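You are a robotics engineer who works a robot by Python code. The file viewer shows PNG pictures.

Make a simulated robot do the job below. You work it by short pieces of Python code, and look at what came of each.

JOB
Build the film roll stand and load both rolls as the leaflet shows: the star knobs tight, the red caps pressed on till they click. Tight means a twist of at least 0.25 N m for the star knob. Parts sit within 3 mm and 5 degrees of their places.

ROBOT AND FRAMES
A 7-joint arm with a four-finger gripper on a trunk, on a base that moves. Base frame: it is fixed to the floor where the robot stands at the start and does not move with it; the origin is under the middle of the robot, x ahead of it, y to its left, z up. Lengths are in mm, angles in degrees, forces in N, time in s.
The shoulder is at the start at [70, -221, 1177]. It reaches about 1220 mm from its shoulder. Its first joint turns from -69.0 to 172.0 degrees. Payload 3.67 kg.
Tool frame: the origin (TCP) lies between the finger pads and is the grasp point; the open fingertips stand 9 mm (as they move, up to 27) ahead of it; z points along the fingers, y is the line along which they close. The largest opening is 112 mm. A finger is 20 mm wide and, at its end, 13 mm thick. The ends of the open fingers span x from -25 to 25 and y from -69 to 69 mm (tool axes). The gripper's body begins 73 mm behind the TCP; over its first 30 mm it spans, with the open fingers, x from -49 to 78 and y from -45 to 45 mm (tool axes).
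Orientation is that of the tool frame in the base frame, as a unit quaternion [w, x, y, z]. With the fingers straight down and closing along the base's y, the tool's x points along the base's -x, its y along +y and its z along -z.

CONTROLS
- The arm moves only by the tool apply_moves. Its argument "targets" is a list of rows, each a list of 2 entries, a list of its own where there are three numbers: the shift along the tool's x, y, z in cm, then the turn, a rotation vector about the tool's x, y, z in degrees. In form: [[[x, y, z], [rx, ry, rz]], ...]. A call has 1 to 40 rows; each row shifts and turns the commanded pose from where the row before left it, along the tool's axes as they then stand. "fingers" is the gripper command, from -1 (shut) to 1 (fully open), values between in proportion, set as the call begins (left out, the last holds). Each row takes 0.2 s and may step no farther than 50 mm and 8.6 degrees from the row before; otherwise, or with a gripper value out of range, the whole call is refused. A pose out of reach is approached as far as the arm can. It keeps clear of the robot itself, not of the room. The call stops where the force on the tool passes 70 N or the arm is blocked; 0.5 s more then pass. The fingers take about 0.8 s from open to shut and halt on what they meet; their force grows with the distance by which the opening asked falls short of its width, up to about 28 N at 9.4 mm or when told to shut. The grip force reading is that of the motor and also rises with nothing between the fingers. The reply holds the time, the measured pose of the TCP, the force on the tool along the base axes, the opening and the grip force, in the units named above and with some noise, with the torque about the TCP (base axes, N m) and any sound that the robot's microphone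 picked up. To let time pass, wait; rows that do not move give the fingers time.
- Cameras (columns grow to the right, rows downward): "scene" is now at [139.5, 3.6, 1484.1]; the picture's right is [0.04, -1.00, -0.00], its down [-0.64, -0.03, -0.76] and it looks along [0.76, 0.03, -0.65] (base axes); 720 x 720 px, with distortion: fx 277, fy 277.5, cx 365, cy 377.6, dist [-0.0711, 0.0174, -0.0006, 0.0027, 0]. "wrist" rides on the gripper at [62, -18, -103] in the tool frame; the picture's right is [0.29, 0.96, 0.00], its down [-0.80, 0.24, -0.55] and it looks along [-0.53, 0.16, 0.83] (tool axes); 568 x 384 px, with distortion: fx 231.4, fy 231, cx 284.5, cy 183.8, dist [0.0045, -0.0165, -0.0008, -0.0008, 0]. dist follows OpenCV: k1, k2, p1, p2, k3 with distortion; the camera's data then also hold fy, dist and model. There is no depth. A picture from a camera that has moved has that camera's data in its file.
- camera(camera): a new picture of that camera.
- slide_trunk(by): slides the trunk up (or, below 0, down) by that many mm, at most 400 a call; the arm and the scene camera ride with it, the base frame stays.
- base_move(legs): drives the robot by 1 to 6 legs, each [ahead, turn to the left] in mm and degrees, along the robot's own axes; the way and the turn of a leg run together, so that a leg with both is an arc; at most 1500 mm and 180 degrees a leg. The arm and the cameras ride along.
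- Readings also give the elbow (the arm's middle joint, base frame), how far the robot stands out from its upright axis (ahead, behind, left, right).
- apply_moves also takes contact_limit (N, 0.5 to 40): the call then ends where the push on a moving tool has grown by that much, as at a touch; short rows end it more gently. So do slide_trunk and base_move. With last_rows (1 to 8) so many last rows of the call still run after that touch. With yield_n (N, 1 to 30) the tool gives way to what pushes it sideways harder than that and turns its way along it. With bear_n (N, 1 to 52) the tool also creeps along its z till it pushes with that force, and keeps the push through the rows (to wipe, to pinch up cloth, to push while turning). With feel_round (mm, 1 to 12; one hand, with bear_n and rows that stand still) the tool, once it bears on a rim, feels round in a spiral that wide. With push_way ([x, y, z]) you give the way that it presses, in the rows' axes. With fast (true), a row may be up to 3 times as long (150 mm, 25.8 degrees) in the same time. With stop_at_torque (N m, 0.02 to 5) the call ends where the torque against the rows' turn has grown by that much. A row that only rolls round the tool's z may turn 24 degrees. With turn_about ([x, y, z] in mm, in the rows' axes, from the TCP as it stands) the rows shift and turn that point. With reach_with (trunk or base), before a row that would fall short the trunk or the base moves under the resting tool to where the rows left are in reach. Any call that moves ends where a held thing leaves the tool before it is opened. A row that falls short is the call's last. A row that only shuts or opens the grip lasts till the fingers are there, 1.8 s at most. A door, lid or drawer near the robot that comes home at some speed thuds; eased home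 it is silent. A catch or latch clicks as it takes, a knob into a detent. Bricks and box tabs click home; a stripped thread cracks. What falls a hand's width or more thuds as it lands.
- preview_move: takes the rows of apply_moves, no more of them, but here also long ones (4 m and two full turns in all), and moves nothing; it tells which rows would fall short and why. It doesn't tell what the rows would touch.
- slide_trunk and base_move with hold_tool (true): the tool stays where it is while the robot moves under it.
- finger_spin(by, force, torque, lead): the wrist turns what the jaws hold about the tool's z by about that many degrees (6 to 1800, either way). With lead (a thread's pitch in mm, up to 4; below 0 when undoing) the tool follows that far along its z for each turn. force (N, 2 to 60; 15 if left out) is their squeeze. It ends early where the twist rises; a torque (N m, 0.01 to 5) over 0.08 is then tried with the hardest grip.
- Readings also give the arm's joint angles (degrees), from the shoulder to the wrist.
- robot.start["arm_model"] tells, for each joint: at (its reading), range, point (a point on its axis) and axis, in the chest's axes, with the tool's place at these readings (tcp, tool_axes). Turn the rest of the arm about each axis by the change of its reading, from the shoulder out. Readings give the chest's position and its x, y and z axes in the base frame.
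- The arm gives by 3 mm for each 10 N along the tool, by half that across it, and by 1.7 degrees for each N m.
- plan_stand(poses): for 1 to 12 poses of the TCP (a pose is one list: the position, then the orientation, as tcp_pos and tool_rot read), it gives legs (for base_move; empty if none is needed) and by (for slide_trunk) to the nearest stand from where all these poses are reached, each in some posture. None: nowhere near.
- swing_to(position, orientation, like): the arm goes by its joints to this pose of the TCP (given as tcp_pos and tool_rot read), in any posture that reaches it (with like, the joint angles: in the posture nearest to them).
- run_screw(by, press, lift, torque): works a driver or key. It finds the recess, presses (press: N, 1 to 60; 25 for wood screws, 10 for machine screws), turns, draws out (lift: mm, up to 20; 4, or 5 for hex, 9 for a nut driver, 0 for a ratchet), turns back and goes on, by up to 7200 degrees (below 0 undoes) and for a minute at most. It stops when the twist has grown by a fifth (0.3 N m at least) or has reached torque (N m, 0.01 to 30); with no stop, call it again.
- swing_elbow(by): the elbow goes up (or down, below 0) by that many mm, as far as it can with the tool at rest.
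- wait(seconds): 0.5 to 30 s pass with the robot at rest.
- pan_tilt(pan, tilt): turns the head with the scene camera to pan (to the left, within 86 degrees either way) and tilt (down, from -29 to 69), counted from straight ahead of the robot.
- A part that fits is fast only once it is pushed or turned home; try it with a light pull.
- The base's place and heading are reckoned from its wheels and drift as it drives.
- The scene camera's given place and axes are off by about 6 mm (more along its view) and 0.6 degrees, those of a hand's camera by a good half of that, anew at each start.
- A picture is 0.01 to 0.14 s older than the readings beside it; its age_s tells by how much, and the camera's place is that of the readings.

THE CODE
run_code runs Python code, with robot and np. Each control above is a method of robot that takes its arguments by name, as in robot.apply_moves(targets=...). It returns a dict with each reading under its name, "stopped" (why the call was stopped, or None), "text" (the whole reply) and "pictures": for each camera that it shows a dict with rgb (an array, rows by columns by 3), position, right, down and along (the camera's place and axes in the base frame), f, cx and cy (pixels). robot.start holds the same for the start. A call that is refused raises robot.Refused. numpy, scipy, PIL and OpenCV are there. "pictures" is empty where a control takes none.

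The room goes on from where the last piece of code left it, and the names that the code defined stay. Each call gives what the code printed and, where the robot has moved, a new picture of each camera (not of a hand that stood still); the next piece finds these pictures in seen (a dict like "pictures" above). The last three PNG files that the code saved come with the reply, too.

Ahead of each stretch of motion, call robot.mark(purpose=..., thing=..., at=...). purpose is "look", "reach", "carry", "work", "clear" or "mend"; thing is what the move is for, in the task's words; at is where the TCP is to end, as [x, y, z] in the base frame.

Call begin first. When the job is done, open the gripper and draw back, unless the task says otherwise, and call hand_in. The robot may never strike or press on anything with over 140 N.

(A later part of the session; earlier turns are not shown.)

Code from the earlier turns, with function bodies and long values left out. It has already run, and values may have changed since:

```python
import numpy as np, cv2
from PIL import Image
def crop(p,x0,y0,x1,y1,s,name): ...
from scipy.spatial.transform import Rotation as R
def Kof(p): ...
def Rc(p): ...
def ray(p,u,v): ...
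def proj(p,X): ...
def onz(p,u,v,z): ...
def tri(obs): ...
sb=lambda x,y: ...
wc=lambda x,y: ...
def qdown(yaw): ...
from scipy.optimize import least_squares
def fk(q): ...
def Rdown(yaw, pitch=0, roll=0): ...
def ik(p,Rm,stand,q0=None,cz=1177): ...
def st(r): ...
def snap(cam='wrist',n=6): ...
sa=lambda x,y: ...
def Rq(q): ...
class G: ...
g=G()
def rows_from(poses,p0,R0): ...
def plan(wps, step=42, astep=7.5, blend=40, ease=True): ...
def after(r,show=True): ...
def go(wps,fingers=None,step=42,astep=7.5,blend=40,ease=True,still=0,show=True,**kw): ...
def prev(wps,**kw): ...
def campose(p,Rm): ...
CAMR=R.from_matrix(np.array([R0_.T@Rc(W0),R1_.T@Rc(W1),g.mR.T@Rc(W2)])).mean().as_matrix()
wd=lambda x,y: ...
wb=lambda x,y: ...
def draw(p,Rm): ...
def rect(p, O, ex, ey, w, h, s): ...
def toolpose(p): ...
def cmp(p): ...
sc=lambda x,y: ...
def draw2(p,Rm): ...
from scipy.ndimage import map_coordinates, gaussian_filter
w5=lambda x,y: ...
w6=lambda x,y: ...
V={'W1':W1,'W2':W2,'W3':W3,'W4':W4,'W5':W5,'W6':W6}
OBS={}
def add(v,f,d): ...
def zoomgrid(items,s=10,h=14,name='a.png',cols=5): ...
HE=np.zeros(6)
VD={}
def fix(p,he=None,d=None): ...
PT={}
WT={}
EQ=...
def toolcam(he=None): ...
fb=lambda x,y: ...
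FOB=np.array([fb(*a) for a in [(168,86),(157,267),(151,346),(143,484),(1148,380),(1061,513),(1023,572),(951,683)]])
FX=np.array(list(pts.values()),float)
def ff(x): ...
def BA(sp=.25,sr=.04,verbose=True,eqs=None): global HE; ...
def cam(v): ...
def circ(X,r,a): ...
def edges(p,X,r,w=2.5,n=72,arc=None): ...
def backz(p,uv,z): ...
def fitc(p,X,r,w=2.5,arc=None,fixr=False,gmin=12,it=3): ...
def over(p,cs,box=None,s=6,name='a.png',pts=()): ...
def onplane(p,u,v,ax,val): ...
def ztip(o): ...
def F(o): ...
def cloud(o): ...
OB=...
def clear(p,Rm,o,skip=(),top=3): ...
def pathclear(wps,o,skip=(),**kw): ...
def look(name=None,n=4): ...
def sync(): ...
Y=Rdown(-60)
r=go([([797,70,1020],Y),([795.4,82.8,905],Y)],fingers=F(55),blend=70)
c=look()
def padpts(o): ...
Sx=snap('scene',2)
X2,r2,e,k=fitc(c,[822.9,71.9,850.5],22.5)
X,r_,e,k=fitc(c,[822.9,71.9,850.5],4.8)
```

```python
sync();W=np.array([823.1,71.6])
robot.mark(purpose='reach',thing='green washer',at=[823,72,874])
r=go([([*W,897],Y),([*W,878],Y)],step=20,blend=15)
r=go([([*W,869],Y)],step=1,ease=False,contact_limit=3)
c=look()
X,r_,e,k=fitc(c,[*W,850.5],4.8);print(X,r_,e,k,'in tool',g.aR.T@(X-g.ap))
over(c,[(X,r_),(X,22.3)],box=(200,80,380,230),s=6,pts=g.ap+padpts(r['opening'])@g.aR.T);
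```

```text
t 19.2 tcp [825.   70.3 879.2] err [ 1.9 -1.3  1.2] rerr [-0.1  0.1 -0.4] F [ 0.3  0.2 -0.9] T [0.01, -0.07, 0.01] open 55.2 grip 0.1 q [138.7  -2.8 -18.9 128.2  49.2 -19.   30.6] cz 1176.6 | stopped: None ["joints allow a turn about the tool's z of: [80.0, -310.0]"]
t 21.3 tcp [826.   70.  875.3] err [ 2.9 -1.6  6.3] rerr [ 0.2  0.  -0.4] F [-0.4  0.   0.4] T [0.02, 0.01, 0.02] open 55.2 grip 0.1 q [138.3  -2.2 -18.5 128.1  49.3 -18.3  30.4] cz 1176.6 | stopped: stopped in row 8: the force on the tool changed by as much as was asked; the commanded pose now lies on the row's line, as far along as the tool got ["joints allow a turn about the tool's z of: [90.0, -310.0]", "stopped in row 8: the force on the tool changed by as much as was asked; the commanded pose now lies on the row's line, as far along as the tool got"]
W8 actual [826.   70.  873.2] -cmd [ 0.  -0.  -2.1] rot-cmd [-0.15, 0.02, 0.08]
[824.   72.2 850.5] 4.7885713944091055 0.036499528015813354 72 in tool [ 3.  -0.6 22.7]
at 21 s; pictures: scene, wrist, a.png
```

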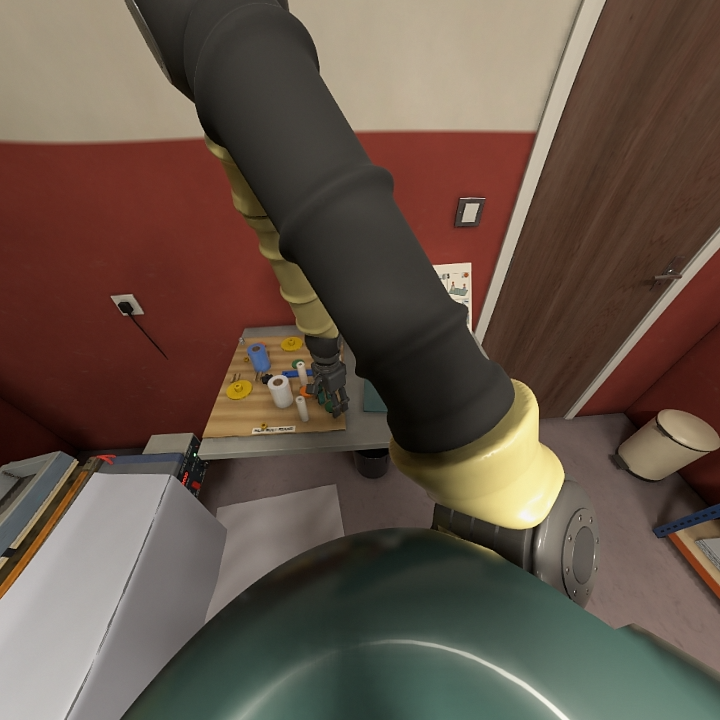

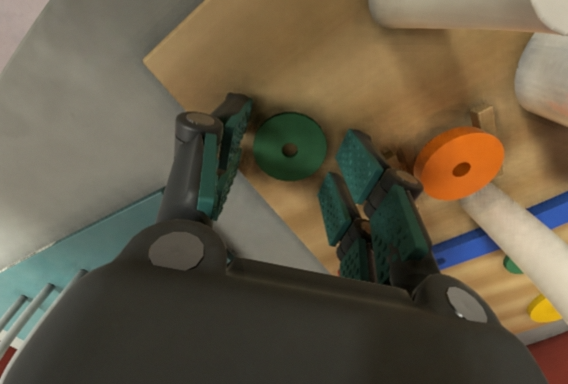

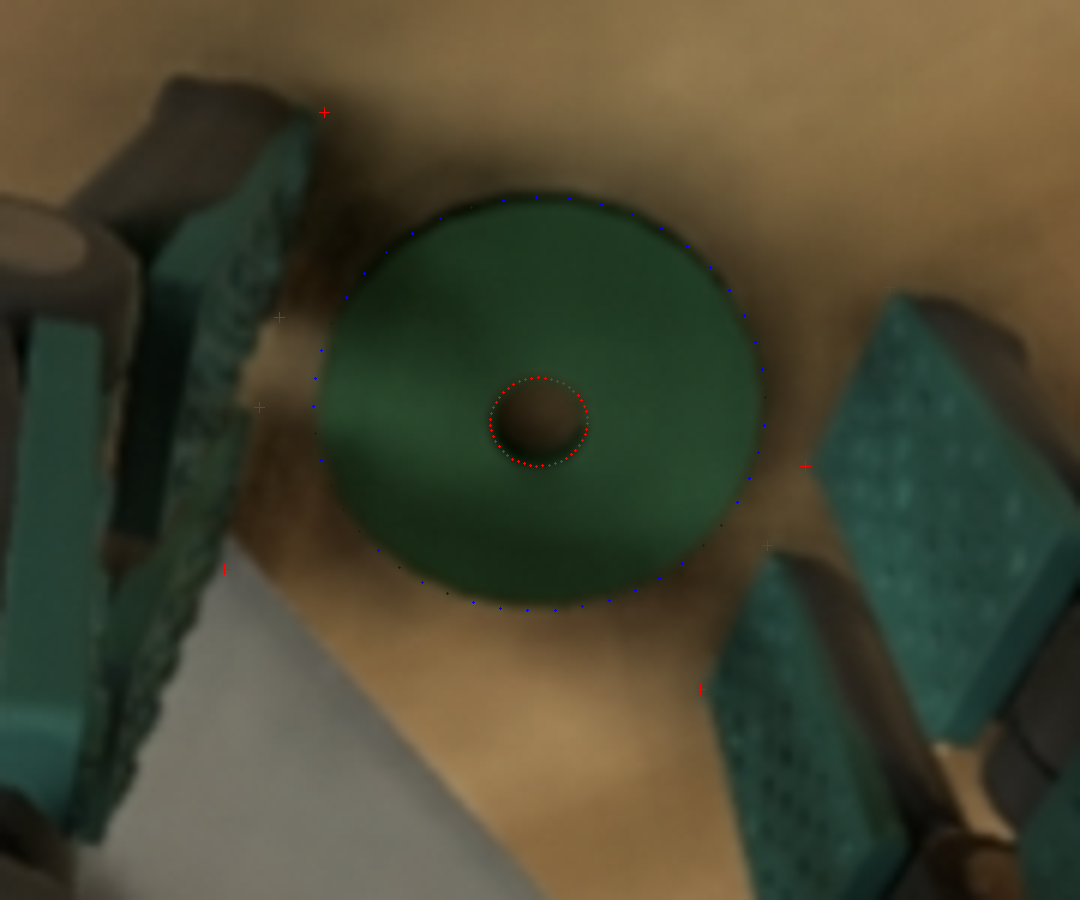

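```python
def go(wps,fingers=None,step=42,astep=7.5,blend=40,ease=True,still=0,show=True,**kw):
    poses=plan(wps,step,astep,blend,ease) if wps else [];poses+= [poses[-1] if poses else (g.p,g.R)]*still
    while poses:
        part,poses=poses[:40],poses[40:]
        a=dict(kw)
        if fingers is not None:a['fingers']=float(fingers)
        p0,R0=g.p.copy(),g.R.copy()
        r=robot.apply_moves(targets=rows_from(part,g.p,g.R),**a)
        g.p,g.R=part[-1]
        if r['stopped']:
            import re
            m=re.search(r'row (\d+)',r['stopped']);k=int(m.group(1))-1 if m else len(part)-1
            a0=p0 if k==0 else part[k-1][0];d=part[k][0]-a0;g.R=part[k][1]
            ap=toolpose(robot.camera(camera='wrist')['pictures']['wrist'])[0]
            g.p=a0+d*((ap-a0)@d)/(d@d) if d@d>1e-9 else a0
            after(r,show);break
        after(r,show)
    return r
def after(r,show=True):
    g.r=r;g.mp=np.array(r['tcp_pos']);g.mR=Rq(r['tool_rot'])
    if show:
        extra=[l for l in r['text'].split('\n') if l.split(':')[0] not in ('time','tcp_pos','tool_rot','ft_force','ft_torque','opening','grip_force','joint angles','elbow','trunk travel left (down, up)','robot x, y, heading','stands out','chest position','chest axes','head pan, tilt',"joints allow a turn about the tool's z of")]
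        print('t',r['time'],'tcp',g.mp,'err',g.mp-g.p,'F',np.array(r['ft_force']),'T',r['ft_torque'],'open',r['opening'],'grip',r['grip_force'],'q',np.array(r['joint angles']),'cz',r['chest position'][2],extra if extra else '', r['stopped'] if r['stopped'] and not extra else '')
print(np.degrees(R.from_matrix(g.aR@Y.T).as_rotvec()).round(2).tolist())
g.p=np.array([826.1,69.6,873.2]);g.R=g.aR.copy()
robot.mark(purpose='reach',thing='green washer',at=[824,72,874.4])
r=go([([824,72.2,874.4],Y)],still=1)
r=go([],still=1,fingers=F(38))
c=look()
X,r_,e,k=fitc(c,[824,72.2,850.5],4.8);print(X,r_,e,k,'in tool',g.aR.T@(X-g.ap))
over(c,[(X,r_),(X,22.)],box=(200,80,380,230),s=6,pts=g.ap+padpts(r['opening'])@g.aR.T);
```

```text
[0.01, 0.06, -0.28]
t 22.4 tcp [824.1  73.1 876.4] err [0.1 0.9 2. ] F [0.1 0.3 0.7] T [0.0, 0.0, -0.02] open 55.2 grip 0.1 q [138.6  -2.5 -18.3 128.3  49.2 -18.3  30.3] cz 1176.6  
t 22.9 tcp [824.5  73.9 875.4] err [0.5 1.7 1. ] F [-0.3  0.6  1.2] T [-0.02, 0.03, -0.03] open 40.7 grip 6.2 q [138.5  -2.5 -18.3 128.2  49.2 -18.4  30.3] cz 1176.6 ['mean force: [0.55, 0.38, 0.12]'] 
W9 actual [823.7  72.9 875.1] -cmd [-0.3  0.7  0.7] rot-cmd [0.01, -0.09, 0.2]
[824.1  72.1 850.5] 4.813967936270504 0.03187570231832915 72 in tool [-0.9 -0.1 24.6]
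at 23 s; pictures: scene, wrist, a.png
```

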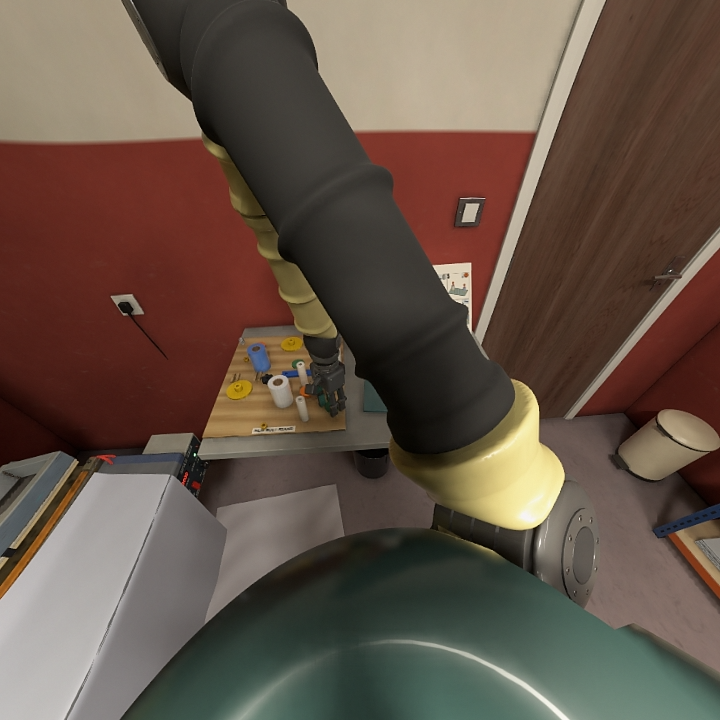

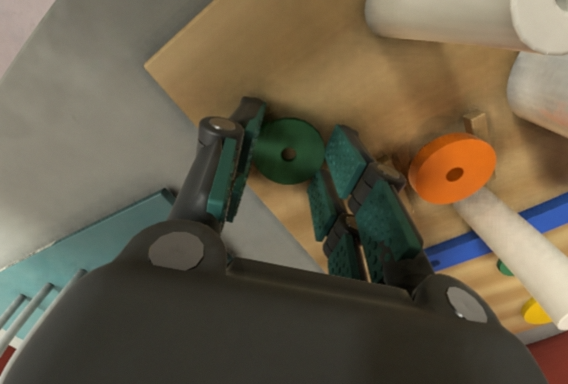

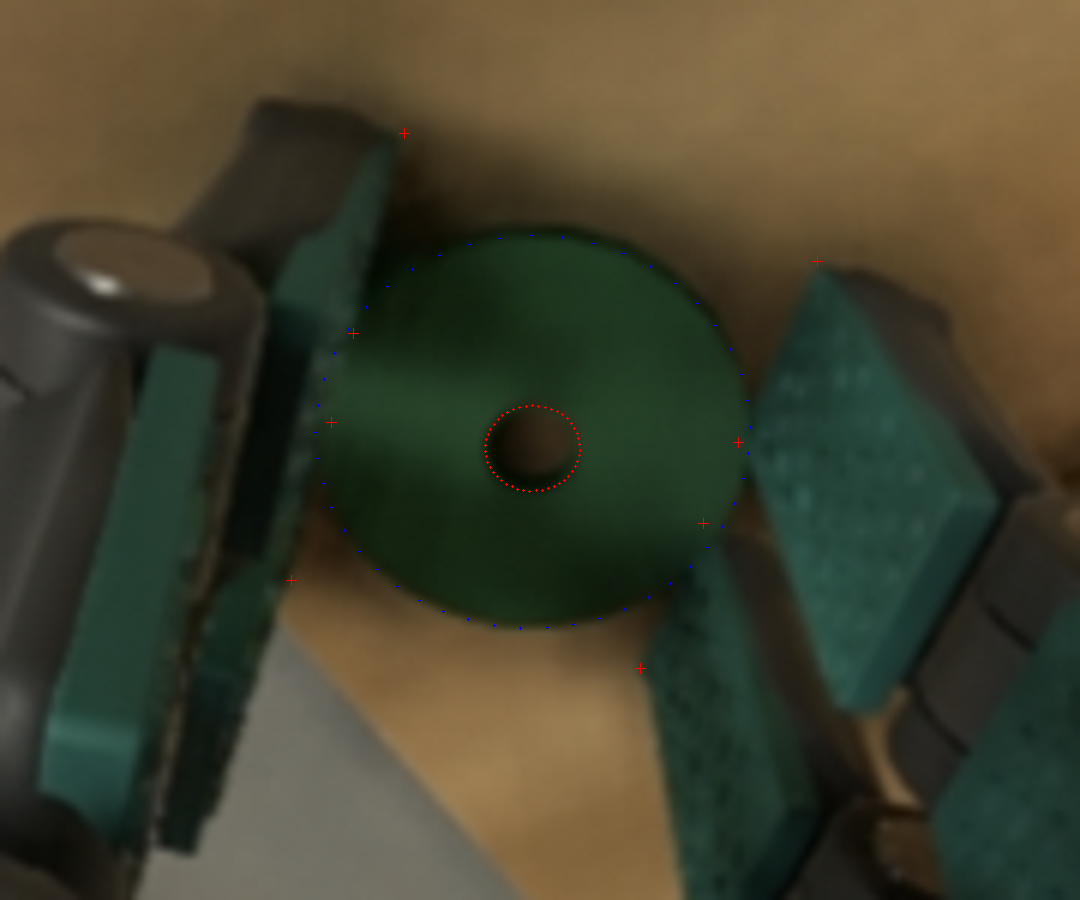

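```python
r=go([],still=1,fingers=F(34.5))
SL=PT['SL'].copy()
robot.mark(purpose='carry',thing='green washer',at=[896,-102,920])
OB.pop('green1')
wp=[([826,70,1060],Y),([*SL[:2],1060],Y)]
print(pathclear(wp,41,blend=90))
r=go(wp,blend=90,still=1)
c=look()
def held(c,zt,r0,xy=(0,0),**kw):
    X=g.ap+g.aR@np.array([*xy,zt]);X,r_,e,k=fitc(c,X,r0,**kw);t=g.aR.T@(X-g.ap);print('held',np.round(t,2).tolist(),'r',round(r_,2),'res',round(e,2),k);return X,r_,t
X,r_,t=held(c,24.6,4.8,(-.9,-.1))
Xp,rp,e,k=fitc(c,SL,3.6);print(Xp,rp,e,k,Xp-SL)
over(c,[(X,r_),(X,22.),(SL,3.6)],box=(220,70,360,200),s=7);
```

```text
t 23.5 tcp [824.   74.3 874.8] err [0.  2.1 0.4] F [-0.1 -0.5  1.1] T [0.01, 0.0, 0.01] open 40.7 grip 16.2 q [138.6  -2.6 -18.3 128.3  49.2 -18.4  30.4] cz 1176.6 ['mean force: [0.42, 0.27, 0.82]'] 
[(34.3, 'cone1'), (43.3, 'roller1'), (53.7, 'SL'), (68.6, 'white')]
t 26.0 tcp [ 894.6 -101.9 1058.3] err [-1.1 -0.1 -1.7] F [-0.6 -0.6  0.5] T [-0.02, 0.02, 0.04] open 40.7 grip 16.1 q [150.9  -0.6 -42.4 120.7  30.3 -41.5  28.3] cz 1176.1  
W10 actual [ 894.2 -101.9 1058.6] -cmd [-1.5 -0.1 -1.4] rot-cmd [-0.03, -0.04, 0.21]
held [0.0, -0.42, 24.6] r 4.13 res 0.14 72
Traceback (most recent call last):
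  File "code28", line 13, in <module>
    Xp,rp,e,k=fitc(c,SL,3.6);print(Xp,rp,e,k,Xp-SL)
              ~~~~^^^^^^^^^^
  File "code20", line 47, in fitc
    e,gm=edges(p,X,r,w if i==0 else min(w,1.5),arc=arc);e=e[gm>gmin];B=backz(p,e,X[2])[:,:2];px=np.linalg.norm(X-p['position'])/p['f']
                                                                       ~~~~~^^^^^^^^^^
  File "code20", line 42, in backz
    x=cv2.undistortPointsIter(np.array(uv,float).reshape(-1,1,2),Kof(p),np.array(p['dist'],float),None,None,(3,50,1e-9))[:,0]
      ~~~~~~~~~~~~~~~~~~~~~~~^^^^^^^^^^^^^^^^^^^^^^^^^^^^^^^^^^^^^^^^^^^^^^^^^^^^^^^^^^^^^^^^^^^^^^^^^^^^^^^^^^^^^^^^^^^
cv2.error: OpenCV(4.12.0) /io/opencv/modules/calib3d/src/undistort.dispatch.cpp:347: error: (-215:Assertion failed) CV_IS_MAT(_src) && CV_IS_MAT(_dst) && (_src->rows == 1 || _src->cols == 1) && (_dst->rows == 1 || _dst->cols == 1) && _src->cols + _src->rows - 1 == _dst->rows + _dst->cols - 1 && (CV_MAT_TYPE(_src->type) == CV_32FC2 || CV_MAT_TYPE(_src->type) == CV_64FC2) && (CV_MAT_TYPE(_dst->type) == CV_32FC2 || CV_MAT_TYPE(_dst->type) == CV_64FC2) in function 'cvUndistortPointsInternal'
at 26 s; pictures: scene, wrist
```

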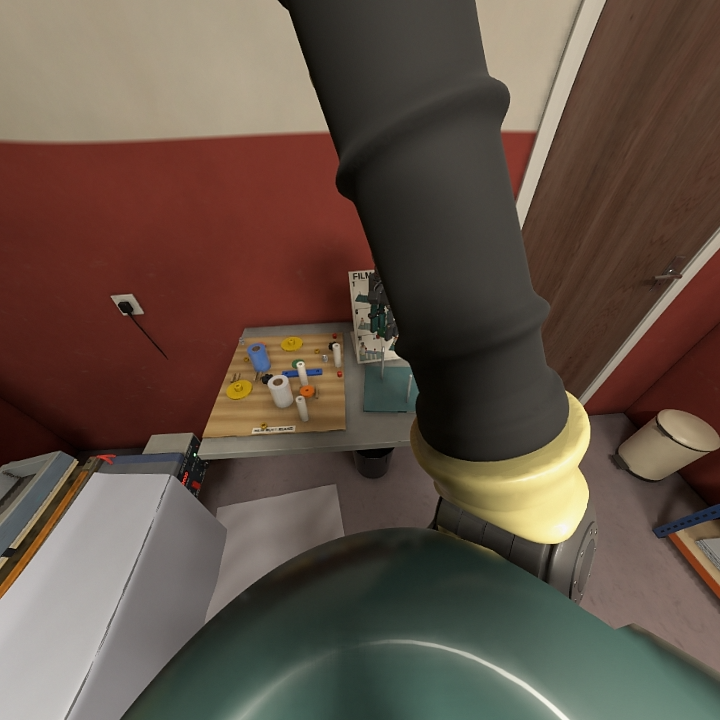

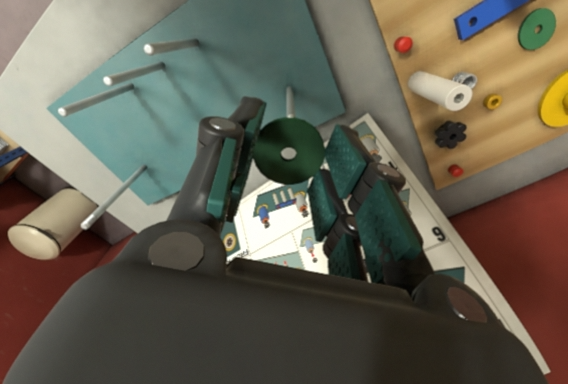

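```python
def autoobs(v,items,w=2.5,wt=.3,show=True):
    c=cam(v)
    for n,r0 in items.items():
        try: X,r_,e,k=fitc(c,PT[n],r0,w=w)
        except Exception as ex: print(n,'no fit');continue
        ok=abs(r_-r0)<.7 and k>35
        if show:print(v,n,'d',X-PT[n],'r',round(r_,2),'res',round(e,2),k,ok)
        if ok: OBS[(v,n)]=proj(c,X)[0];WT[(v,n)]=wt
PT['roller1']=np.array([802.3,154.9,931.7])
autoobs('W10',dict(P1=3.3,P2=3.3,P3=3.3,SR=3.6,roller3=4.5,collar2=4.2,green2=4.5))
autoobs('W7',dict(roller1=12,roller2=12,cone1=21));autoobs('W2',dict(roller1=12))
autoobs('W9',dict(cone1=21))
Xo,ro,to=held(c,24.6,22,(-.9,-.1))
def shaft(c,n,zs,r=4,box=None):
    return [([*PT[n][:2],z],r) for z in zs]
im1=over(c,[(Xo,ro),(Xo,4.8),(Xo-[0,0,3],4.8)]+shaft(c,'SL',[851,880,920]),box=(240,70,340,200),s=8,name=None)
im2=over(c,[(PT[n],3.3) for n in['P1','P2','P3','SR']],box=(40,20,220,240),s=5,name='b.png')
Image.fromarray(im1).save('a.png')
```

```text
W10 P1 d [-0.8  0.9  0. ] r 2.93 res 0.1 72 True
W10 P2 d [-0.9  1.   0. ] r 3.2 res 0.13 72 True
W10 P3 d [-1.4  1.3  0. ] r 3.29 res 0.23 72 True
W10 SR d [-0.1 -0.7  0. ] r 3.22 res 0.09 62 True
W10 roller3 d [0.7 1.  0. ] r 4.55 res 0.07 72 True
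W10 collar2 d [1.3 2.2 0. ] r 4.24 res 0.12 72 True
W10 green2 d [1.8 0.3 0. ] r 2.91 res 0.2 72 False
W7 roller1 d [-0.6 -0.3  0. ] r 11.94 res 0.04 69 True
W7 roller2 d [0.1 0.2 0. ] r 12.59 res 0.29 72 True
W7 cone1 d [-0.6  0.4  0. ] r 20.85 res 0.08 50 True
W2 roller1 d [0.2 0.  0. ] r 11.93 res 0.05 70 True
W9 cone1 d [-0.2  0.7  0. ] r 20.94 res 0.06 69 True
held [-0.29, -0.1, 24.6] r 22.34 res 0.16 63
at 26 s; pictures: b.png, a.png
```

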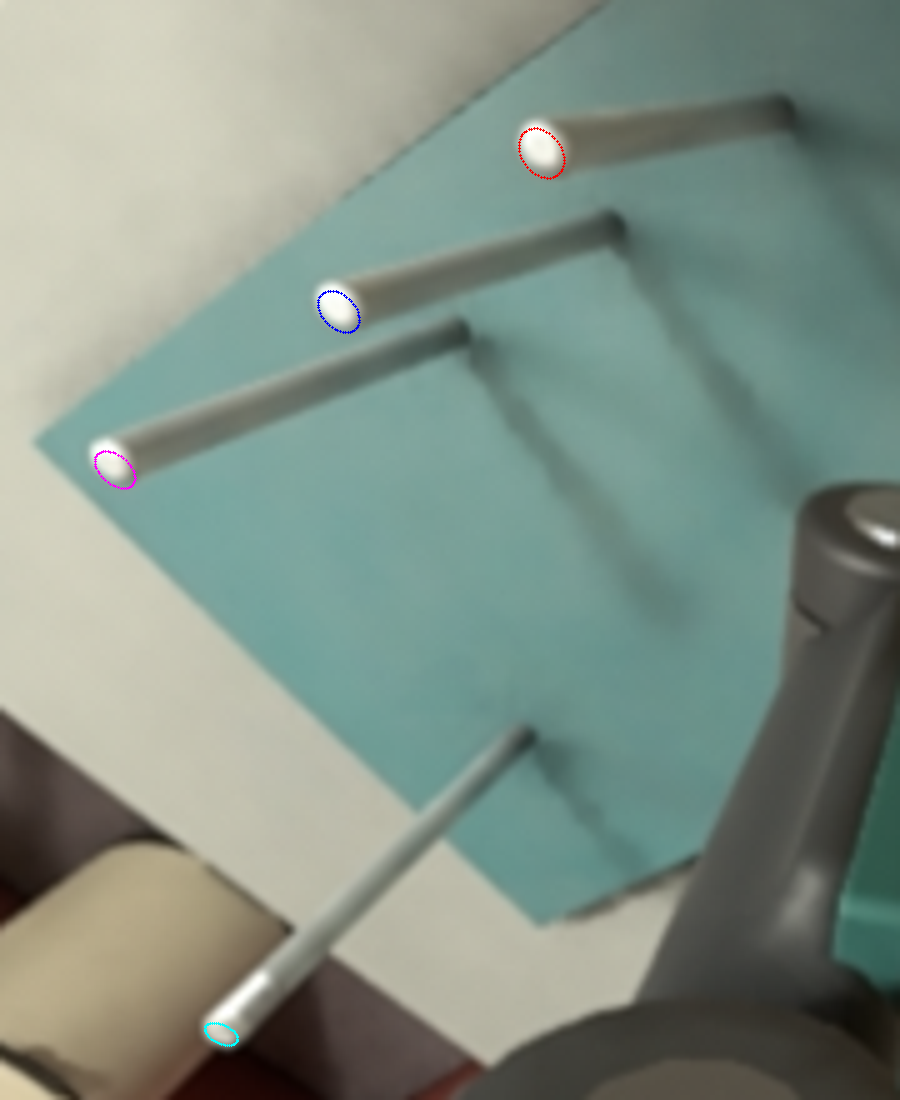

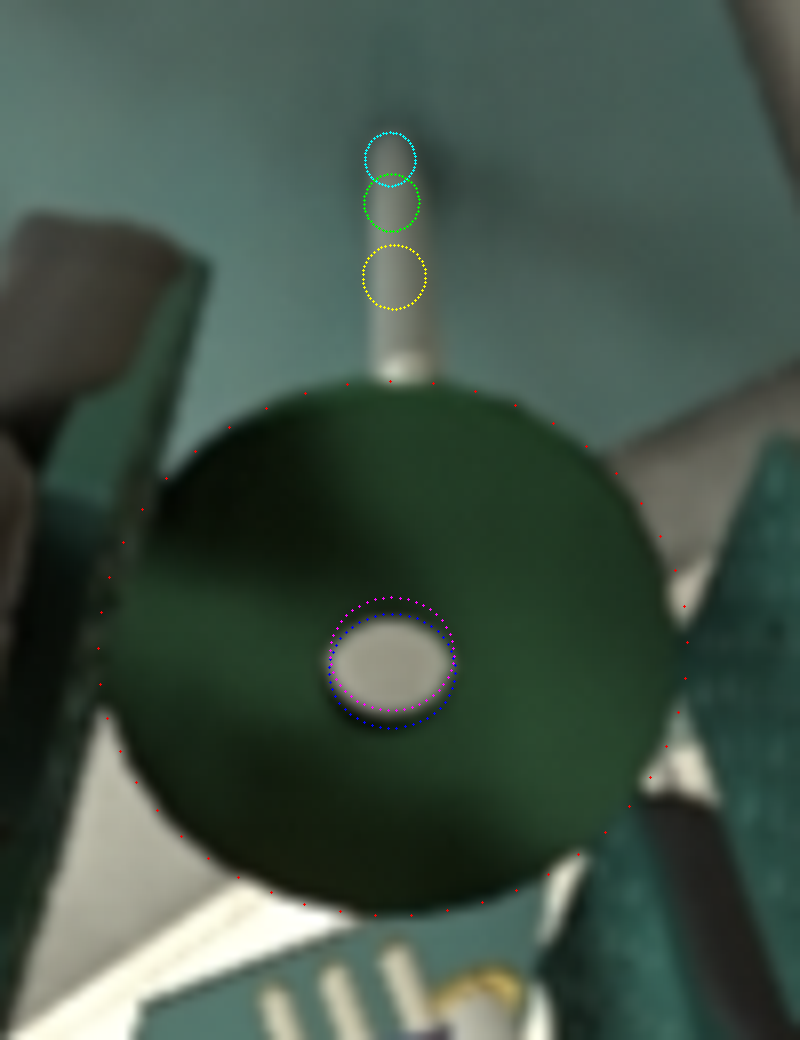

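```python
LOBS={}
def shaftobs(v,n,z0,z1,r=4,w=3,show=True):
    c=cam(v);im=c['rgb'].astype(float);zs=np.linspace(z0,z1,14);mid=[];wd_=[]
    for z in zs:
        X=np.array([*PT[n][:2],z]);d=X-c['position'];s=np.array([-d[1],d[0],0]);s/=np.linalg.norm(s);offs=[]
        px=1/np.linalg.norm(proj(c,X+s)[0]-proj(c,X)[0])
        for sg in(-1,1):
            t=sg*r+np.arange(-w-1,w+1.01,.2)*px
            pr=0
            for dz in(-2,0,2):
                Q=proj(c,X+[0,0,dz]+t[:,None]*s);pr=pr+np.stack([map_coordinates(im[...,k],[Q[:,1],Q[:,0]],order=3,mode='nearest') for k in range(3)],-1)/3
            ch=np.c_[3*(pr[:,1]-pr[:,0]),3*(pr[:,2]-pr[:,0]),pr.mean(1)*.5]
            gr=np.linalg.norm(ch[10:]-ch[:-10],axis=1);k=gr.argmax();ww=np.clip(gr-.7*gr[k],0,None)*(np.abs(np.arange(len(gr))-k)<8);offs.append((t[5:-5]*ww).sum()/ww.sum())
        mid.append(np.mean(offs));wd_.append(offs[1]-offs[0])
    mid=np.array(mid);wd_=np.array(wd_);ok=np.abs(wd_-np.median(wd_))<.6;m=np.median(mid[ok]);zm=np.mean(zs[ok])
    X=np.array([*PT[n][:2],zm]);d=X-c['position'];s=np.array([-d[1],d[0],0]);s/=np.linalg.norm(s)
    if show:print(v,n,'off',round(m,2),'sd',round(np.std(mid[ok]),2),'width',round(np.median(wd_),2),'d',(m*s)[:2])
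    LOBS[(v,n)]=proj(c,X+m*s)[0];return (X+m*s)
def BA(sp=.35,sr=.07,verbose=True,eqs=None):
    global HE
    eqs=EQ if eqs is None else eqs
    cnt={}
    for v,n in OBS:cnt[n]=cnt.get(n,0)+1
    names=[n for n in cnt if cnt[n]>1];vs=[v for v in V if any((v,n) in OBS or (v,n) in LOBS for n in names)]
    X0=[PT[n] if n in PT else tri([(fix(V[v]),*xy) for (v,m),xy in OBS.items() if m==n])[0] for n in names]
    def und(v,xy): return cv2.undistortPointsIter(np.array([[xy]],float),Kof(V[v]),np.array(V[v]['dist'],float),None,None,(3,50,1e-9))[0,0]
    ks=[k for k in OBS if k[1] in names];iv=np.array([vs.index(k[0]) for k in ks]);ip=np.array([names.index(k[1]) for k in ks]);U=np.array([und(k[0],OBS[k]) for k in ks]);Wt=np.array([WT.get(k,.4) for k in ks])
    Wt=Wt*(1+(U**2).sum(1)*.5)
    ls=[k for k in LOBS if k[1] in names];lv=np.array([vs.index(k[0]) for k in ls],int);lp=np.array([names.index(k[1]) for k in ls],int);LU=np.array([[*und(k[0],LOBS[k]),1] for k in ls]).reshape(-1,3)
    C0=np.array([V[v]['position'] for v in vs]);M0=np.array([Rc(V[v]) for v in vs]);Mt=M0@CAMR.T
    ei=np.array([(names.index(a),names.index(b)) for a,b in eqs if a in names and b in names])
    def f(x,det=False):
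        he=x[:6];D=x[6:6+6*len(vs)].reshape(-1,6);X=x[6+6*len(vs):-2].reshape(-1,3)
        C=C0+Mt@he[:3]+D[:,:3];M=R.from_rotvec(np.radians(D[:,3:])).as_matrix()@M0@R.from_rotvec(np.radians(he[3:])).as_matrix()
        Xc=np.einsum('nij,ni->nj',M[iv],X[ip]-C[iv]);e=(Xc[:,:2]/Xc[:,2:]-U)*231
        d=np.einsum('nij,nj->ni',M[lv],LU);h=X[lp]-C[lv];nn=np.c_[-h[:,1],h[:,0]];nn/=np.linalg.norm(nn,axis=1)[:,None];le=(d[:,:2]*nn).sum(1)/np.linalg.norm(d,axis=1)*231
        if det:return dict(zip(ks,e)),dict(zip(ls,le))
        Fp=FX.copy();Fp[:,1]=np.sign(Fp[:,1])*x[-2];Fp[:,2]=x[-1]
        return np.concatenate([(e/Wt[:,None]).ravel(),le/.25,he[:3]/2.5,he[3:]/.35,(D[:,:3]/sp).ravel(),(D[:,3:]/sr).ravel(),(proj(toolcam(he),Fp)-FOB).ravel()/.5,[(x[-2]-56.6)/.5,(x[-1]-9)/.5],(X[ei[:,0],2]-X[ei[:,1],2])/.15])
    s=least_squares(f,np.r_[HE,np.ravel([VD.get(v,np.zeros(6)) for v in vs]),np.ravel(X0),56.6,9],loss='soft_l1',f_scale=2)
    x=s.x;HE=x[:6].copy();cov=np.linalg.inv(s.jac.T@s.jac)
    for i,v in enumerate(vs):VD[v]=x[6+6*i:12+6*i]
    for i,n in enumerate(names):PT[n]=x[6+6*len(vs)+3*i:9+6*len(vs)+3*i]
    dd,ll=f(x,True)
    print('HE',np.round(HE,2).tolist(),'sd',np.round(np.sqrt(np.diag(cov)[:6]),2).tolist(),'rms px',np.round(np.sqrt(np.mean(np.array(list(dd.values()))**2)),2),'fing',x[-2:])
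    print('big',{k:np.round(e,1).tolist() for k,e in dd.items() if np.abs(e).max()>1},{k:round(e,1) for k,e in ll.items() if abs(e)>.5})
    if verbose:
        print({v:np.round(VD[v],2).tolist() for v in vs[-8:]})
        print({n:np.round(PT[n],1).tolist() for n in names})
for v,n,a,b in [('W10','SL',865,955),('W10','SR',865,900),('W10','P1',870,945),('W10','P2',870,940),('W10','P3',870,945),('W5','SL',860,900),('W5','SR',865,955),('W5','P1',870,945),('W5','P2',870,940),('W6','SL',865,935),('W6','P2',870,940),('W6','P3',870,945),('W6','SR',858,880)]:shaftobs(v,n,a,b)
EQ+=[('roller1','roller2')]
BA()
```

```text
W10 SL off 1.09 sd 0.12 width 8.14 d [0.7 0.8]
W10 SR off -0.64 sd 0.21 width 7.75 d [-0.6  0. ]
W10 P1 off -0.74 sd 0.1 width 7.76 d [-0.6  0.4]
W10 P2 off -0.69 sd 0.03 width 7.71 d [-0.6  0.3]
W10 P3 off -1.34 sd 0.09 width 7.72 d [-1.2  0.6]
W5 SL off -0.35 sd 0.13 width 7.99 d [ 0.3 -0.2]
W5 SR off -0.4 sd 0.17 width 7.8 d [-0.2 -0.4]
W5 P1 off 0.17 sd 0.09 width 7.92 d [-0.2  0. ]
W5 P2 off 0.28 sd 0.12 width 8.12 d [-0.3 -0. ]
W6 SL off -0.08 sd 0.18 width 8.23 d [ 0.  -0.1]
W6 P2 off 0.1 sd 0.05 width 7.9 d [0.1 0. ]
W6 P3 off -0.44 sd 0.05 width 7.82 d [-0.4  0. ]
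W6 SR off 0.12 sd 0.12 width 7.77 d [0.1 0. ]
HE [-2.69, -2.21, 0.38, -0.1, -0.19, -0.31] sd [0.31, 0.24, 0.65, 0.09, 0.07, 0.05] rms px 0.32 fing [56.6  8.9]
big {('W5', 'P3'): [0.6, -1.5], ('W6', 'barL'): [0.2, -1.4]} {}
{'W1': [-0.11, -0.04, -0.07, -0.0, 0.05, -0.01], 'W2': [0.07, 0.05, 0.25, 0.02, -0.09, 0.01], 'W3': [-0.09, 0.14, 0.03, 0.03, 0.01, 0.04], 'W5': [-0.23, -0.03, 0.05, -0.0, 0.02, -0.03], 'W6': [-0.04, 0.26, 0.14, -0.01, 0.01, 0.04], 'W7': [0.24, 0.13, 0.06, 0.0, 0.01, -0.01], 'W9': [-0.02, -0.06, -0.03, -0.0, 0.0, -0.0], 'W10': [0.19, -0.53, -0.51, -0.05, 0.01, 0.04]}
{'collar1': [800.4, 269.9, 855.4], 'white': [884.8, 210.8, 927.6], 'cone1': [888.4, 137.1, 868.5], 'green2': [1036.2, 154.2, 850.5], 'flangeB': [1151.9, 168.2, 868.7], 'barM': [984.7, 145.7, 856.0], 'green1': [794.4, 83.4, 850.5], 'roller1': [802.0, 154.7, 931.5], 'roller2': [938.5, 142.2, 931.6], 'blue': [1056.5, 276.6, 927.0], 'collar2': [1084.9, 83.2, 855.4], 'barR': [977.3, 94.0, 855.7], 'barL': [994.9, 196.6, 855.7], 'knob1': [975.6, 255.0, 868.0], 'P3': [756.7, -245.3, 960.4], 'P2': [770.8, -195.3, 953.0], 'P1': [785.0, -145.6, 960.5], 'SR': [827.6, -341.4, 980.9], 'SL': [895.9, -101.4, 980.9], 'roller3': [998.4, 22.7, 931.6], 'plFL': [785.9, -15.2, 850.4], 'plBL': [965.9, -65.8, 850.4]}
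at 26 s; pictures: none, as the robot has not moved
```

```python
def tcp_for(xy,z,t,Rm):  # TCP that puts the tool point t over xy
    d=Rm@np.array(t,float);return np.array([xy[0]-d[0],xy[1]-d[1],z])
t=np.array([-.6,-.2,24.6]);tgt=np.array([895.9,-101.0])
r=go([(tcp_for(tgt,1013,t,Y),Y)],step=15,still=1)
c=look()
e=tgt-(g.ap+g.aR@t)[:2];print('miss',e)
shaftobs(g.v,'SL',860,900)
```

```text
t 27.4 tcp [ 894.1  -98.7 1012.5] err [-1.7  1.7 -0.5] F [-0.5 -0.3  0.3] T [0.01, -0.01, 0.0] open 40.7 grip 16.0 q [148.2   2.3 -40.  121.6  32.  -36.1  27.3] cz 1176.1  
W11 actual [ 893.5  -99.6 1012.3] -cmd [-2.2  0.8 -0.7] rot-cmd [0.04, 0.0, 0.22]
miss [ 2.2 -0.8]
W11 SL off 0.17 sd 0.12 width 8.56 d [0.1 0.1]
at 27 s; pictures: scene, wrist
```

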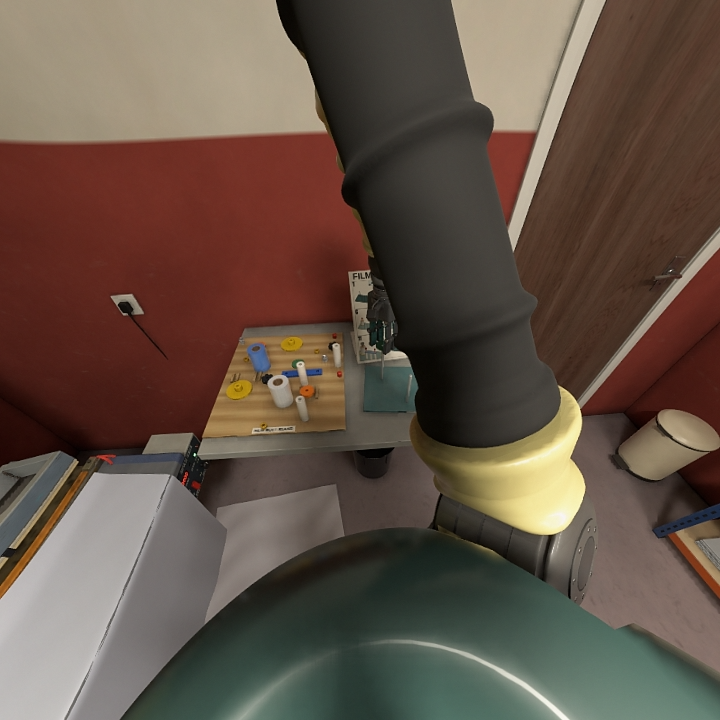

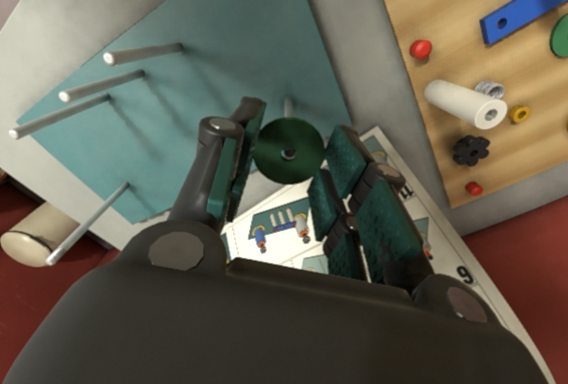

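```python
r=go([(g.p+[*e,-2],Y)],still=1)
c=look();e=tgt-(g.ap+g.aR@t)[:2];print('miss',e)
over(c,[(g.ap+g.aR@t,4.8),(PT['SL'],3.3)],box=(270,135,310,175),s=20);
if np.linalg.norm(e)<.9:
    r=go([(g.p+[*(e*.7),-2],Y),(g.p+[*(e*.7),-12],Y)],step=1.5,ease=False,blend=1,contact_limit=3)
    c=look();print('miss',tgt-(g.ap+g.aR@t)[:2])
    over(c,[(g.ap+g.aR@t,4.8),(PT['SL'],3.3)],box=(240,105,340,205),s=9,name='b.png');
```

```text
t 28.0 tcp [ 897.4 -100.6 1011.1] err [-0.6  0.6  0.1] F [ 0.   1.  -0.3] T [0.02, -0.01, 0.01] open 40.7 grip 15.8 q [147.9   2.5 -40.  121.3  32.  -36.2  27.3] cz 1176.1  
W12 actual [ 897.3 -101.1 1010.2] -cmd [-0.7  0.1 -0.8] rot-cmd [0.0, -0.04, 0.19]
miss [-1.5  0.7]
at 28 s; pictures: scene, wrist, a.png
```

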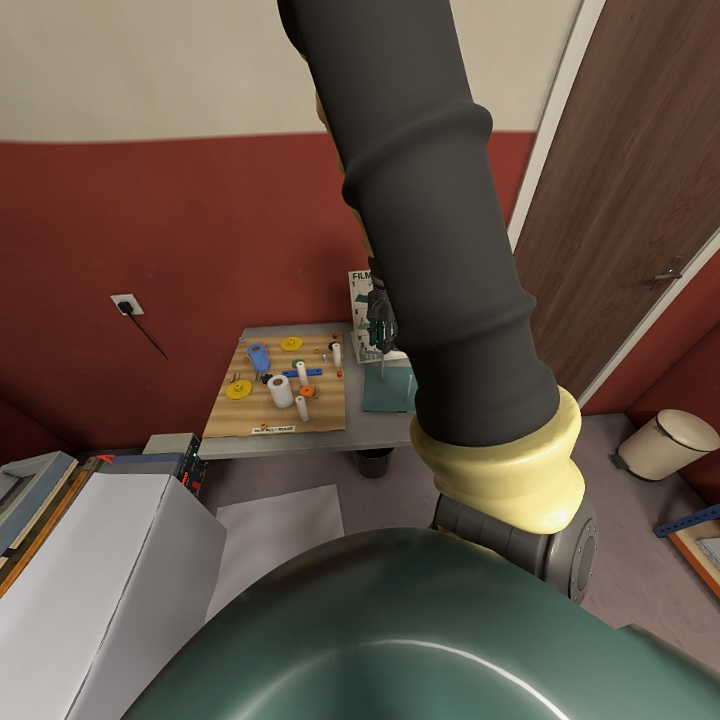

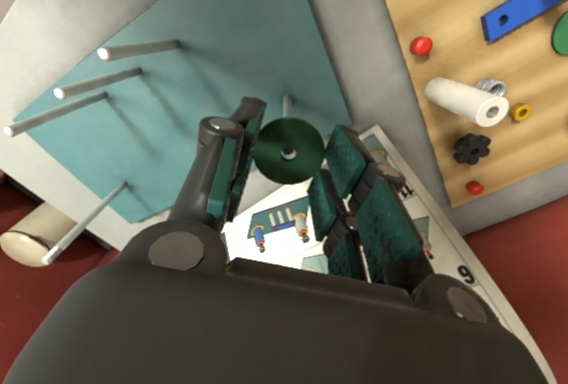

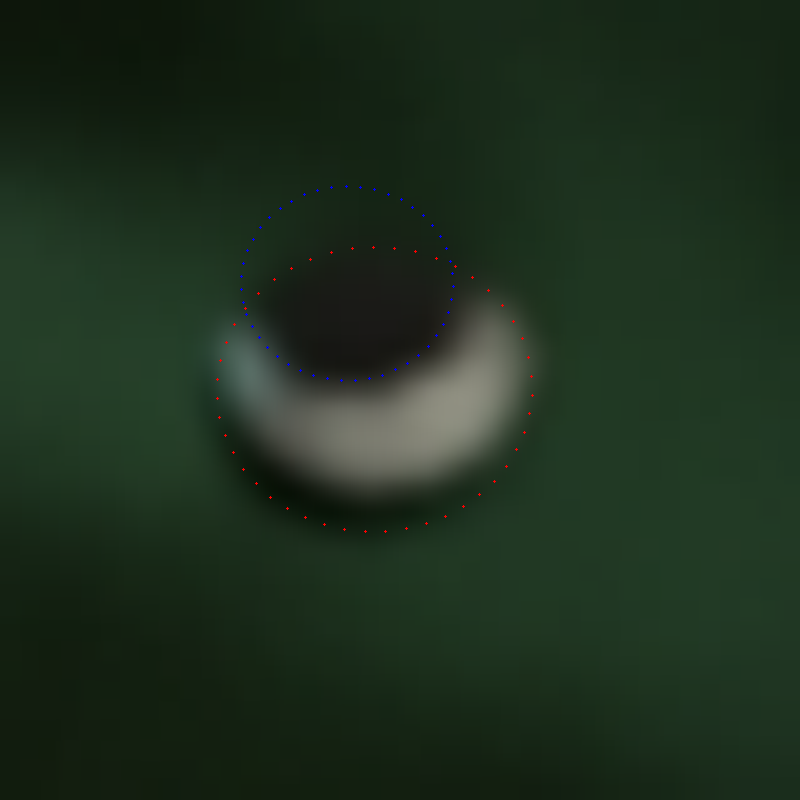

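```python
r=go([(g.p+[*e,-.5],Y),(g.p+[*e,-13],Y)],step=1.3,ease=False,blend=.3,contact_limit=3)
c=look();print('miss',tgt-(g.ap+g.aR@t)[:2])
over(c,[(g.ap+g.aR@t,4.8),(PT['SL'],3.3)],box=(240,105,340,205),s=9,name='b.png');
```

```text
t 30.7 tcp [ 896.2 -100.8  998.1] err [-0.2 -0.3  0.1] F [-0.3 -0.4  0.1] T [0.03, 0.0, 0.0] open 40.7 grip 16.4 q [147.1   3.5 -39.3 121.5  32.4 -34.6  27. ] cz 1176.1  
W13 actual [ 895.9 -101.1  998.1] -cmd [-0.5 -0.5  0.1] rot-cmd [-0.05, 0.07, 0.08]
miss [-0.1  0.7]
at 31 s; pictures: scene, wrist, b.png
```

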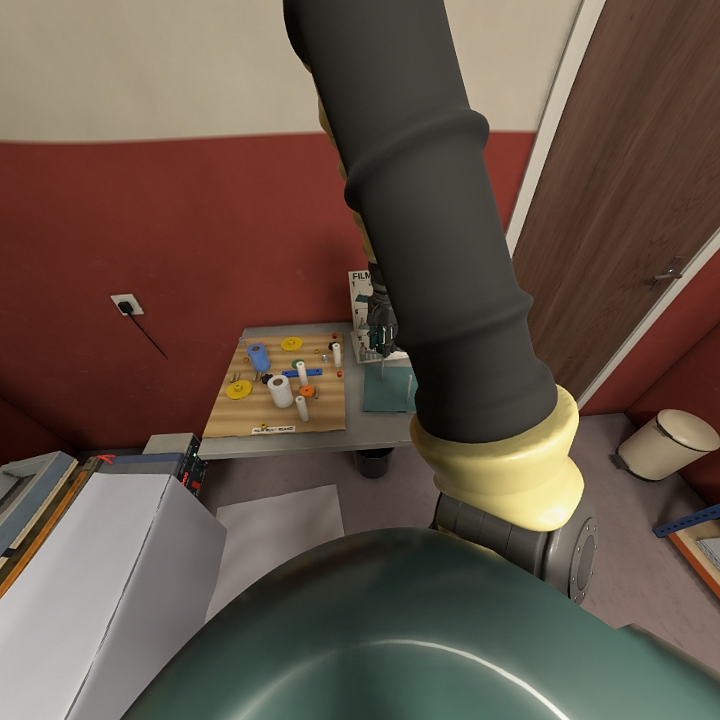

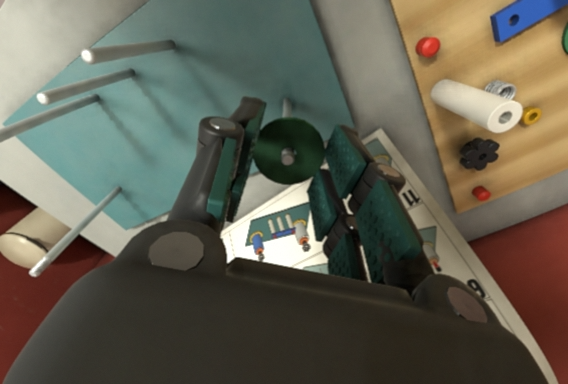

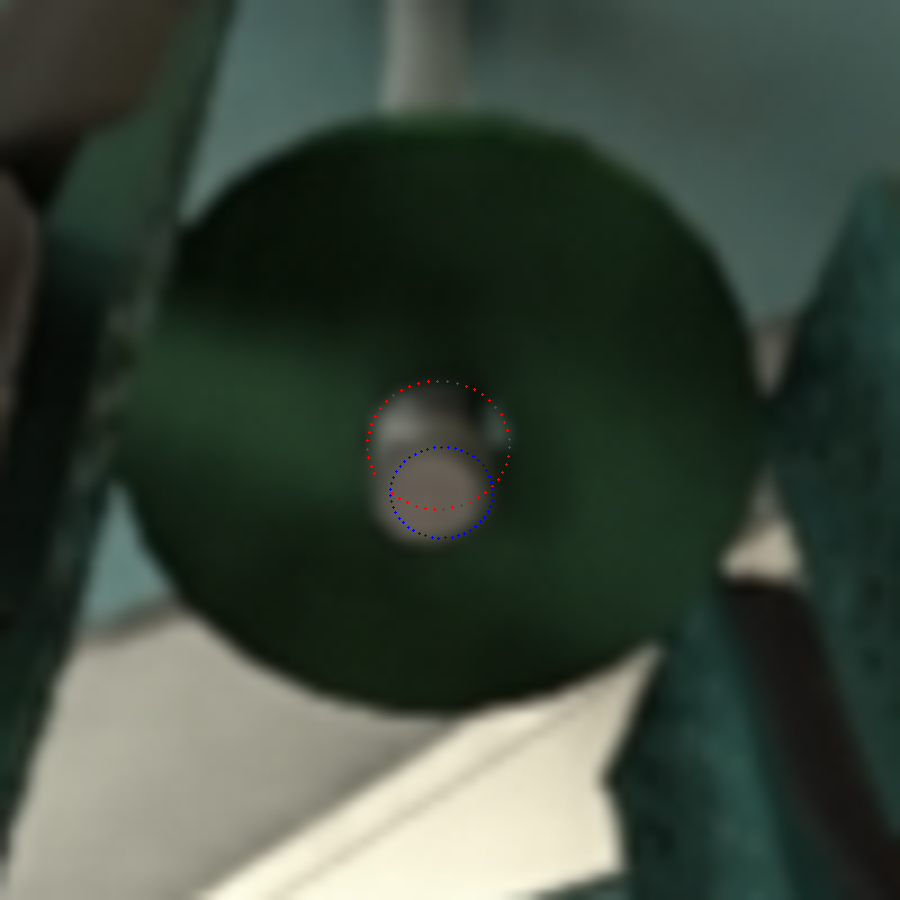

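```python
print(clear([896,-101,915],Y,52,['SL']))
r=go([(np.r_[g.p[:2]+[-.4,-.3],915],Y)],step=5,contact_limit=5)
c=look()
if not r['stopped']:
    robot.mark(purpose='clear',thing='green washer',at=[896,-101,1025])
    r=go([],still=1,fingers=F(55))
    c=look()
    over(c,[([*PT['SL'][:2],853.5],22)],box=(200,60,380,260),s=5);
```

```text
[(56.2, 'leaflet'), (64.7, 'P1'), (93.2, 'roller3')]
t 34.6 tcp [ 896.2 -100.   915.6] err [0.2 0.8 0.6] F [-0.7 -0.2 -1.1] T [0.01, 0.0, 0.02] open 40.7 grip 16.4 q [141.4   9.5 -34.8 121.6  35.5 -25.5  24.3] cz 1176.8  
W14 actual [ 895.1 -100.6  914.3] -cmd [-1.   0.2 -0.7] rot-cmd [0.04, -0.01, 0.2]
t 35.2 tcp [ 896.6 -100.2  915.1] err [0.6 0.6 0.1] F [ 0.6  0.4 -0.3] T [0.03, 0.02, -0.02] open 55.3 grip 0.0 q [141.3   9.6 -34.8 121.5  35.5 -25.5  24.3] cz 1176.7 ['mean force: [-0.14, -0.27, 0.28]'] 
W15 actual [ 895.5 -100.8  913.7] -cmd [-0.5 -0.  -1.3] rot-cmd [0.06, 0.02, 0.21]
at 35 s; pictures: scene, wrist, a.png
```

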